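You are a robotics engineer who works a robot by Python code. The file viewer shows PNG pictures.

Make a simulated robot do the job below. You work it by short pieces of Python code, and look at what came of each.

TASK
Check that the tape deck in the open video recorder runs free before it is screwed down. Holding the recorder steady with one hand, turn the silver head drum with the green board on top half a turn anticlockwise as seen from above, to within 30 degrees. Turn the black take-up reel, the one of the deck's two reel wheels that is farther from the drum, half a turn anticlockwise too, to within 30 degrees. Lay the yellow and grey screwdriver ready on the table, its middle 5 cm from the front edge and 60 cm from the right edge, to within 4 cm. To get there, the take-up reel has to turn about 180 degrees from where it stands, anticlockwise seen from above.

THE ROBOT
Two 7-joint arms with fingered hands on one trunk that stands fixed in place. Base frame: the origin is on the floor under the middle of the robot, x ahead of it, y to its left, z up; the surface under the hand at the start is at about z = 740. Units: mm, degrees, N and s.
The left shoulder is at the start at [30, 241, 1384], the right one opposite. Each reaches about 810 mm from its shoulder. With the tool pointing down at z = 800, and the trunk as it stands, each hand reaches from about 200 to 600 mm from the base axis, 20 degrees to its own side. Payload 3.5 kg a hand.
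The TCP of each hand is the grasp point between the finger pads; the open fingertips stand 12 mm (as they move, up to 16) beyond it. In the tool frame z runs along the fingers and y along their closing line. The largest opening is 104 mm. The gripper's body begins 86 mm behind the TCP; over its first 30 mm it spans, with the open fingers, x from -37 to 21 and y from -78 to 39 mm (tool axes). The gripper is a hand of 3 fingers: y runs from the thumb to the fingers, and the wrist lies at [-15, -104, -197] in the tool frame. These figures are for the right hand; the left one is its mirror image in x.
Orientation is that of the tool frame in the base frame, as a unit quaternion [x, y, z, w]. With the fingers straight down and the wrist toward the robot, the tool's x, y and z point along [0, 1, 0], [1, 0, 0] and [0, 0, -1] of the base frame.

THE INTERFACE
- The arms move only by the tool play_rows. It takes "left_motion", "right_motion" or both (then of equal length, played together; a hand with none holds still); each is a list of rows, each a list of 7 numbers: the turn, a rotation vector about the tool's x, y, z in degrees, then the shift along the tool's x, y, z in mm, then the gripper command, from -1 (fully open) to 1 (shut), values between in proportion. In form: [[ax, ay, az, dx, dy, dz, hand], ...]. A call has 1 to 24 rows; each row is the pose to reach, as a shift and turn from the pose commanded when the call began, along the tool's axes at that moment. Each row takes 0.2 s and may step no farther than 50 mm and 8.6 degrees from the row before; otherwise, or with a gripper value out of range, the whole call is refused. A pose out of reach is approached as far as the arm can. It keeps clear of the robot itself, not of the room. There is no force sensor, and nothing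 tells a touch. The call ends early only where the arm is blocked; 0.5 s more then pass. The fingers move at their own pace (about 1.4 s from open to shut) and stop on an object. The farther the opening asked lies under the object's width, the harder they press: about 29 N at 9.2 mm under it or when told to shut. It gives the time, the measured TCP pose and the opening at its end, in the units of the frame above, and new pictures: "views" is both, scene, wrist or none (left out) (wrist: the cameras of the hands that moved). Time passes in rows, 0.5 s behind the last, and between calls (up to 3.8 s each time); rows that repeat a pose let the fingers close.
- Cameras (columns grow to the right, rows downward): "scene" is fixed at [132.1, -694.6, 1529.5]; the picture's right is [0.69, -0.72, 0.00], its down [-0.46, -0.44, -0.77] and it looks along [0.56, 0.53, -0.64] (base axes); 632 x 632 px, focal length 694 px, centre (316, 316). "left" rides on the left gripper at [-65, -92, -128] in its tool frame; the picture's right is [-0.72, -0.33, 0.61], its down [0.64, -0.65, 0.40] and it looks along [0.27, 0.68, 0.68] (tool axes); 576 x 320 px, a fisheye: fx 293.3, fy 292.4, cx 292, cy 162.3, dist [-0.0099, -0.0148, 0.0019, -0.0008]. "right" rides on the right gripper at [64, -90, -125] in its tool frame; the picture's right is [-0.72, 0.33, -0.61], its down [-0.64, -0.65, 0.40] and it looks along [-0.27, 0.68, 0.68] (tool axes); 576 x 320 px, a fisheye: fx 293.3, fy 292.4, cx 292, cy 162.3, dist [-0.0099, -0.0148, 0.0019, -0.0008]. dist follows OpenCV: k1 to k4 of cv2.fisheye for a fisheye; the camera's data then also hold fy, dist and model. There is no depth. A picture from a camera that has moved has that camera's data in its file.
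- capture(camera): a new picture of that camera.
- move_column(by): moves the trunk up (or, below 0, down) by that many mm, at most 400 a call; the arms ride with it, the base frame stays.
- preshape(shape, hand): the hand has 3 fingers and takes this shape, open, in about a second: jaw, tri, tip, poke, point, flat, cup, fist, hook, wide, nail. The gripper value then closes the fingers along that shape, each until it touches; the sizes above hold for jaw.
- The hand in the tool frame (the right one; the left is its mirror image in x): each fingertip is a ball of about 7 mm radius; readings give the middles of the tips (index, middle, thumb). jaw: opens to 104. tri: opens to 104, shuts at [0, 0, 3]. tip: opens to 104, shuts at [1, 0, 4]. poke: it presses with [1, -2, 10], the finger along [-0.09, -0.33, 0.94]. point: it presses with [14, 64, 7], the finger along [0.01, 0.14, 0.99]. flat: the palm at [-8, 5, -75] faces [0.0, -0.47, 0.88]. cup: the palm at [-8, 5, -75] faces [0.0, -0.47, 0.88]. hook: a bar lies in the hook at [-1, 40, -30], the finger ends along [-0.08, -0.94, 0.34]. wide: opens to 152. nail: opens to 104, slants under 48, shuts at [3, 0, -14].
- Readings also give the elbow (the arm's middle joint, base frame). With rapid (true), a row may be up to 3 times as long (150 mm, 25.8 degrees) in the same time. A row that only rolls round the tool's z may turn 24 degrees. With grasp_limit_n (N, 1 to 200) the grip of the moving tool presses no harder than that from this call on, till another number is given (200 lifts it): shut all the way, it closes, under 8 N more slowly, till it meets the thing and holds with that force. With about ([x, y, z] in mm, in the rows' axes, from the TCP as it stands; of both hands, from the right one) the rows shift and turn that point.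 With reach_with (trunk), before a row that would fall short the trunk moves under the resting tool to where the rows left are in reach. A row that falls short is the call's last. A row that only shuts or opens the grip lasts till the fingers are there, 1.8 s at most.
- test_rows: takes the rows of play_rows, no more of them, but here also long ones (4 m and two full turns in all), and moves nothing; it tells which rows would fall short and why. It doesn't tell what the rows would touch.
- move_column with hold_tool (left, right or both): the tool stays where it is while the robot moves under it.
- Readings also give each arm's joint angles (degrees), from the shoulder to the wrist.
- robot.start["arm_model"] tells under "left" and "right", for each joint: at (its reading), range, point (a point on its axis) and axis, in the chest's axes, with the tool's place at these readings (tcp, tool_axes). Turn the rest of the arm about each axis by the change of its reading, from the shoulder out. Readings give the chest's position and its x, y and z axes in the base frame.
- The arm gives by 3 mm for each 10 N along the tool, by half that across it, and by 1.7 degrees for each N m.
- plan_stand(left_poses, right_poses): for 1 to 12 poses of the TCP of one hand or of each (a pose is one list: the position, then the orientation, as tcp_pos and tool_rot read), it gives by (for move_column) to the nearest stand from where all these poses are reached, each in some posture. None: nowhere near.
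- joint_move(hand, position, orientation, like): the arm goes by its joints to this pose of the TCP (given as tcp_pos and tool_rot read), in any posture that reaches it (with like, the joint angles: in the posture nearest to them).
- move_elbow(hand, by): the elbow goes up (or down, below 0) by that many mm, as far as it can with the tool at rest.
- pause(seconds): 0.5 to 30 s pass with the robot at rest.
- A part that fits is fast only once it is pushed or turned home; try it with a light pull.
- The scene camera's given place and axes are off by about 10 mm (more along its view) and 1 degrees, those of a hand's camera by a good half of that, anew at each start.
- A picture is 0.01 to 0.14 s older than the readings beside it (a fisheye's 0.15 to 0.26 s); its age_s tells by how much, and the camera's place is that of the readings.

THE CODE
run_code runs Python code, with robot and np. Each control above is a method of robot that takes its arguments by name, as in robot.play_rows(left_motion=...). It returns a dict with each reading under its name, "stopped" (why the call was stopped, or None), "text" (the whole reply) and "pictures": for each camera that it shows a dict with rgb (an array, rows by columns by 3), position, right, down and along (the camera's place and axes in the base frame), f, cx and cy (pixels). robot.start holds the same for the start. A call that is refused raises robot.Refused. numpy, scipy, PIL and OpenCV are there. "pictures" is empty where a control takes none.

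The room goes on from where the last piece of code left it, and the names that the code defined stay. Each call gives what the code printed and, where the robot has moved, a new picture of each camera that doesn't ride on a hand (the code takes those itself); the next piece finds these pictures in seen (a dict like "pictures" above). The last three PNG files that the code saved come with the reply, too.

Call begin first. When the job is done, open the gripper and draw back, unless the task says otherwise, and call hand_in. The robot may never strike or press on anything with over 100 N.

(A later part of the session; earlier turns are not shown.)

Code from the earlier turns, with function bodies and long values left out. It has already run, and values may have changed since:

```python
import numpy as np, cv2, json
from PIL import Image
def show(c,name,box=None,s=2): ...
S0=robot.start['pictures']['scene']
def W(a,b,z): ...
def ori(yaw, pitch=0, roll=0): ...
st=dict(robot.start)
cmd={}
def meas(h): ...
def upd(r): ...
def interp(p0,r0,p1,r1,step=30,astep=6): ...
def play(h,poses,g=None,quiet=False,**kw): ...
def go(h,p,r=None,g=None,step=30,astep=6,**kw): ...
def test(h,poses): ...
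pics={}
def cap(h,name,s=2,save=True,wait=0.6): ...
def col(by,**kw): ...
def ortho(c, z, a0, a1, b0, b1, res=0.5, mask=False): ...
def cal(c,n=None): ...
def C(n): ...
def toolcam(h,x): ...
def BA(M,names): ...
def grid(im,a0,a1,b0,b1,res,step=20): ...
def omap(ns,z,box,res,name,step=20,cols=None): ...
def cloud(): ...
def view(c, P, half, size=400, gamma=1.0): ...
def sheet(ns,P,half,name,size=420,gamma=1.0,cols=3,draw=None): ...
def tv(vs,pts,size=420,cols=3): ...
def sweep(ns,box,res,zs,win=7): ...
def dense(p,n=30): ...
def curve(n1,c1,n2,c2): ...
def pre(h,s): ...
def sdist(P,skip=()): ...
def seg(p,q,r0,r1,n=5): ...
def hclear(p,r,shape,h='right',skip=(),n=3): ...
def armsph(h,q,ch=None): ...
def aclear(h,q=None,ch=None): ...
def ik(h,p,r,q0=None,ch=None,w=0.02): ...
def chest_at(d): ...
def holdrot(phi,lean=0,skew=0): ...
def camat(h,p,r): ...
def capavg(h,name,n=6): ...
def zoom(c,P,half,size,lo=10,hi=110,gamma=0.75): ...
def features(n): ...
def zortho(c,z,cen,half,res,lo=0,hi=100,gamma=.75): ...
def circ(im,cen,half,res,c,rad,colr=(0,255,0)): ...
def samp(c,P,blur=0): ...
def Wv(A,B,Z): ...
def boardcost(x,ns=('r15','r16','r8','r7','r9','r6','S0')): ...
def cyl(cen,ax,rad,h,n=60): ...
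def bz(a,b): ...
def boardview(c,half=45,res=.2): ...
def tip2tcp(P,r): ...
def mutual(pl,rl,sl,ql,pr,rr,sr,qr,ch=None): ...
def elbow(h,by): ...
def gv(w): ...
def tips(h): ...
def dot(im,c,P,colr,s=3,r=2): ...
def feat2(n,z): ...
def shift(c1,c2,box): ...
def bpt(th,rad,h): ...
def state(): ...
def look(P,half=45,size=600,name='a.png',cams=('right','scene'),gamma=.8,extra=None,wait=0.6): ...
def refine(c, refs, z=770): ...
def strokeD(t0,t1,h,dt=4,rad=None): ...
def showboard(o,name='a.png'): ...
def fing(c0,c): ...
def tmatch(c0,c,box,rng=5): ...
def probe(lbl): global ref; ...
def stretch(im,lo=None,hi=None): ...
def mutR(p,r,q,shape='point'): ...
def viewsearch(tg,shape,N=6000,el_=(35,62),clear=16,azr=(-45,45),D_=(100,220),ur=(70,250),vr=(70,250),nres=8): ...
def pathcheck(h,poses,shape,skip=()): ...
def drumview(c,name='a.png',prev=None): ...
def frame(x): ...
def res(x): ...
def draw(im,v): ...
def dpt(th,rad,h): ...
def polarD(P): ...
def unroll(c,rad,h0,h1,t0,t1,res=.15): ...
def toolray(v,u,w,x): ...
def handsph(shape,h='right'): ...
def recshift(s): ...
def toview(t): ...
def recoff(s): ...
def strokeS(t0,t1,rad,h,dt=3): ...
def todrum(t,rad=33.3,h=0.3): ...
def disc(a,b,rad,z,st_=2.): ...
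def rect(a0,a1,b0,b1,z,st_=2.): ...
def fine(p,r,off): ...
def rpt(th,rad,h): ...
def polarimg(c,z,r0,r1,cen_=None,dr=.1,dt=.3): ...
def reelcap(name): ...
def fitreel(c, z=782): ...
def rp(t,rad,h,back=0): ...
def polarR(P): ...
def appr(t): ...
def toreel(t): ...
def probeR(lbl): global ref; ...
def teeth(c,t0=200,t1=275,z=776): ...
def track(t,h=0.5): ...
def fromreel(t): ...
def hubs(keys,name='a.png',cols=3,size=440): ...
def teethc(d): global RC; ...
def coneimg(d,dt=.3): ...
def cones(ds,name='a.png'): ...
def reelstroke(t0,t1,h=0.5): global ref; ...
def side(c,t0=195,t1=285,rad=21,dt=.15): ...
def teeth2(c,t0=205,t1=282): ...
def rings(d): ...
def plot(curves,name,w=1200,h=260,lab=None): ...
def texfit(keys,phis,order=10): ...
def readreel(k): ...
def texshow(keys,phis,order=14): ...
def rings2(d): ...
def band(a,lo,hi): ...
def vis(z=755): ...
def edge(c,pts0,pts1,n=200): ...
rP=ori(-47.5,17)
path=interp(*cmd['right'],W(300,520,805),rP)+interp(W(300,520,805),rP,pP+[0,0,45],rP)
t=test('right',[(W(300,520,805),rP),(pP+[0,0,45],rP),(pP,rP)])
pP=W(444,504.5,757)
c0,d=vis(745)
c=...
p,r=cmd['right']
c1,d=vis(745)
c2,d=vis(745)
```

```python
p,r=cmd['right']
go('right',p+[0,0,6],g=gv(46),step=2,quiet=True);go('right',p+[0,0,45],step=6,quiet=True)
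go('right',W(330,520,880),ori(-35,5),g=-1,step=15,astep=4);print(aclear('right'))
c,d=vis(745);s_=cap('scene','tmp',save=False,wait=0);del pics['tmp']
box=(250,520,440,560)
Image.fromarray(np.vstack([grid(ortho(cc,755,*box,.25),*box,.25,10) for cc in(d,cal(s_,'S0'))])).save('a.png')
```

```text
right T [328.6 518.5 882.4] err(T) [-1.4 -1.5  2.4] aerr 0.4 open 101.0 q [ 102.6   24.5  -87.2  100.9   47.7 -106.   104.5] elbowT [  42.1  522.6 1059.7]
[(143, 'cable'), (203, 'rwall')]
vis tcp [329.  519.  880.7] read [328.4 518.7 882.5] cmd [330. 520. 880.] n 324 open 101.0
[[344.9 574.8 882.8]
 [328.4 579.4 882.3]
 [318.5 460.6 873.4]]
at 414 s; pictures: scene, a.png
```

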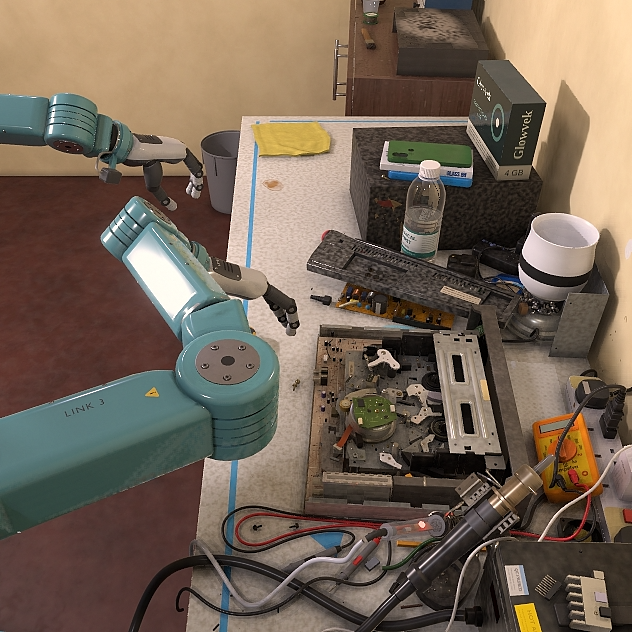

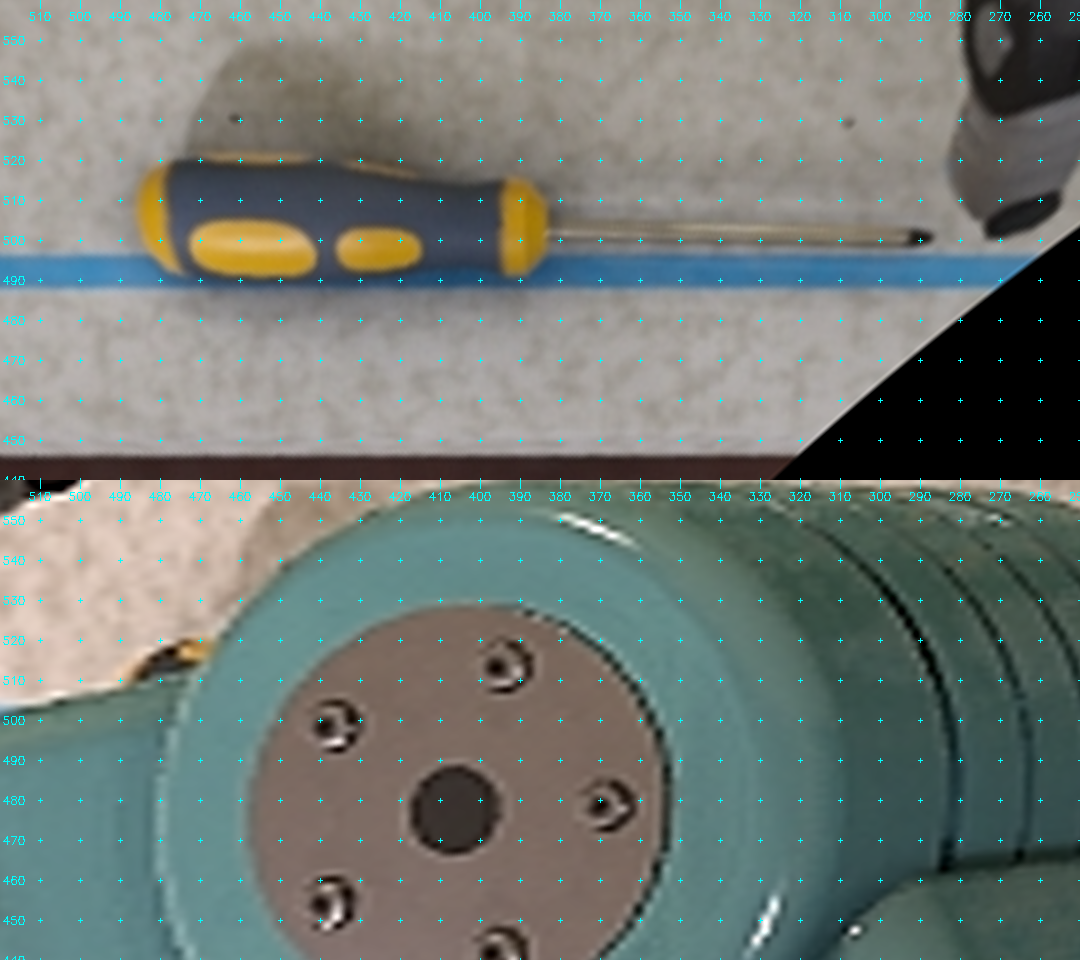

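```python
col(250)
p,r=cmd['left'];play('left',[(p,r)]*2,g=-1,quiet=True)
t=test('right',[(W(-20,440,1120),ori(0,0))]);print(t)
if t.startswith('every'): go('right',W(-20,440,1120),ori(0,0),step=25,astep=5)
upd(robot.pause(seconds=3));sF=capavg('scene','tmp',3);del pics['tmp'];recoff(sF)
dif=np.abs(cv2.GaussianBlur(sF['rgb'].astype(np.float32),(0,0),.8)-cv2.GaussianBlur(S0['rgb'].astype(np.float32),(0,0),.8)).max(2)
Image.fromarray(np.hstack([sF['rgb'],np.repeat(np.clip(dif*4,0,255).astype(np.uint8)[...,None],3,2)])).save('a.png')
box=(250,520,440,560);Image.fromarray(grid(ortho(cal(sF,'S0'),755,*box,.25),*box,.25,10)).save('b.png')
```

```text
None chest [19.3, -1.2, 1324.2] [[0.9986, 0.0, -0.0522], [0.0, 1.0, 0.0], [0.0522, 0.0, 0.9986]] [-418.0, 336.0]
left T [ 618.4  400.4 1177.4] err(T) [0. 0. 0.] aerr 0.0 open 27.6 q [ 80.   17.9 -55.9  56.8  42.5 -58.7  23.9] elbowT [ 449.9   12.3 1273.1]
right T [ 329.5  519.  1132.6] err(T) [0. 0. 0.] aerr 0.0 open 101.0 q [  71.    11.8  -56.2   79.8   16.9 -106.8   75.2] elbowT [  30.3  424.8 1227.3]
right hand would fall short: row 1 (row 1: joint 4 at its end (1 is at the shoulder); short by 99.0 mm and 10.0 degrees; the last pose is in reach with the trunk moved by 150.0 mm; with reach_with the robot looks for a place from which the rows are in reach)
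right fingertips at the last pose, as now bent (base frame): [[354.0, -319.0, 1118.0], [356.0, -336.0, 1117.0], [237.0, -325.0, 1120.0]]
recorder shift (a,b) [[-1.3, -0.9], [-1.3, 0.1], [-1.3, 0.3]]
at 424 s; pictures: scene, a.png, b.png
```

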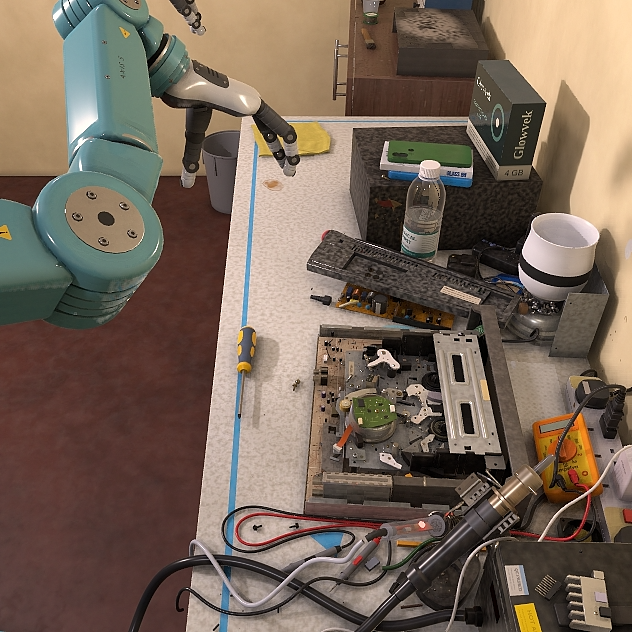

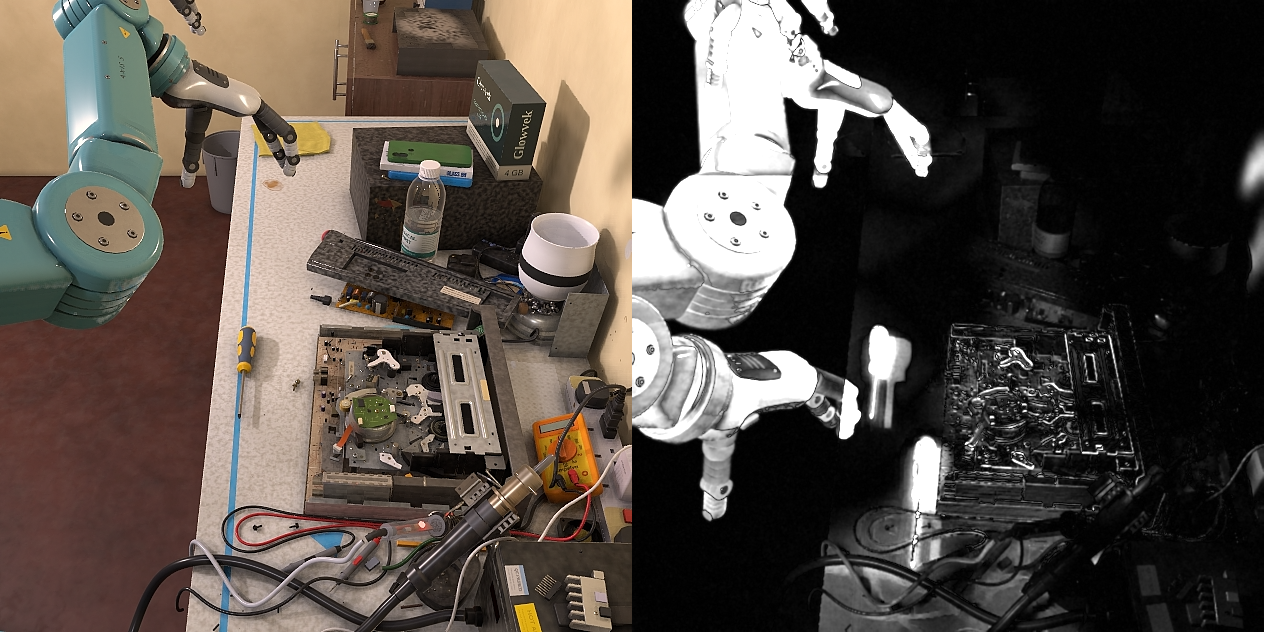

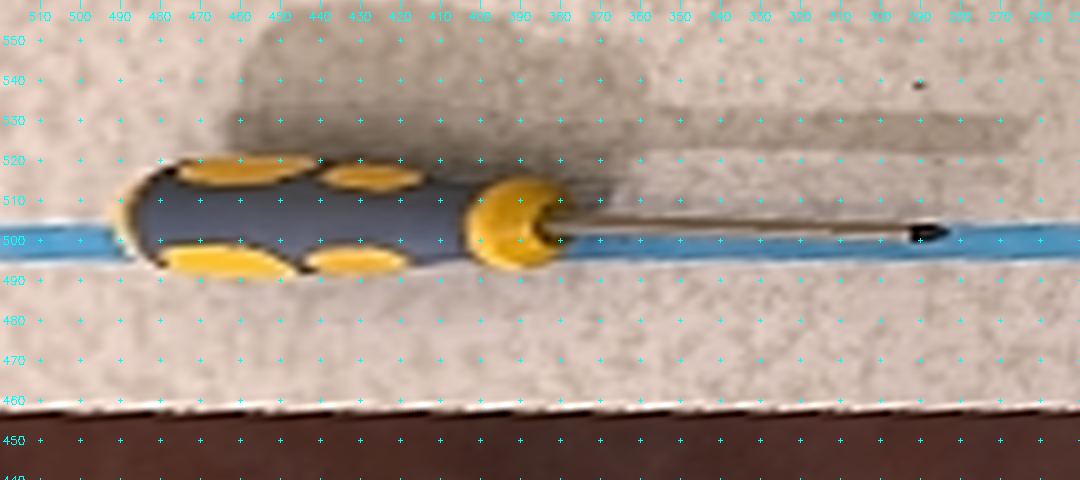

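Request:
hand_in()

```text
Handed in.
```

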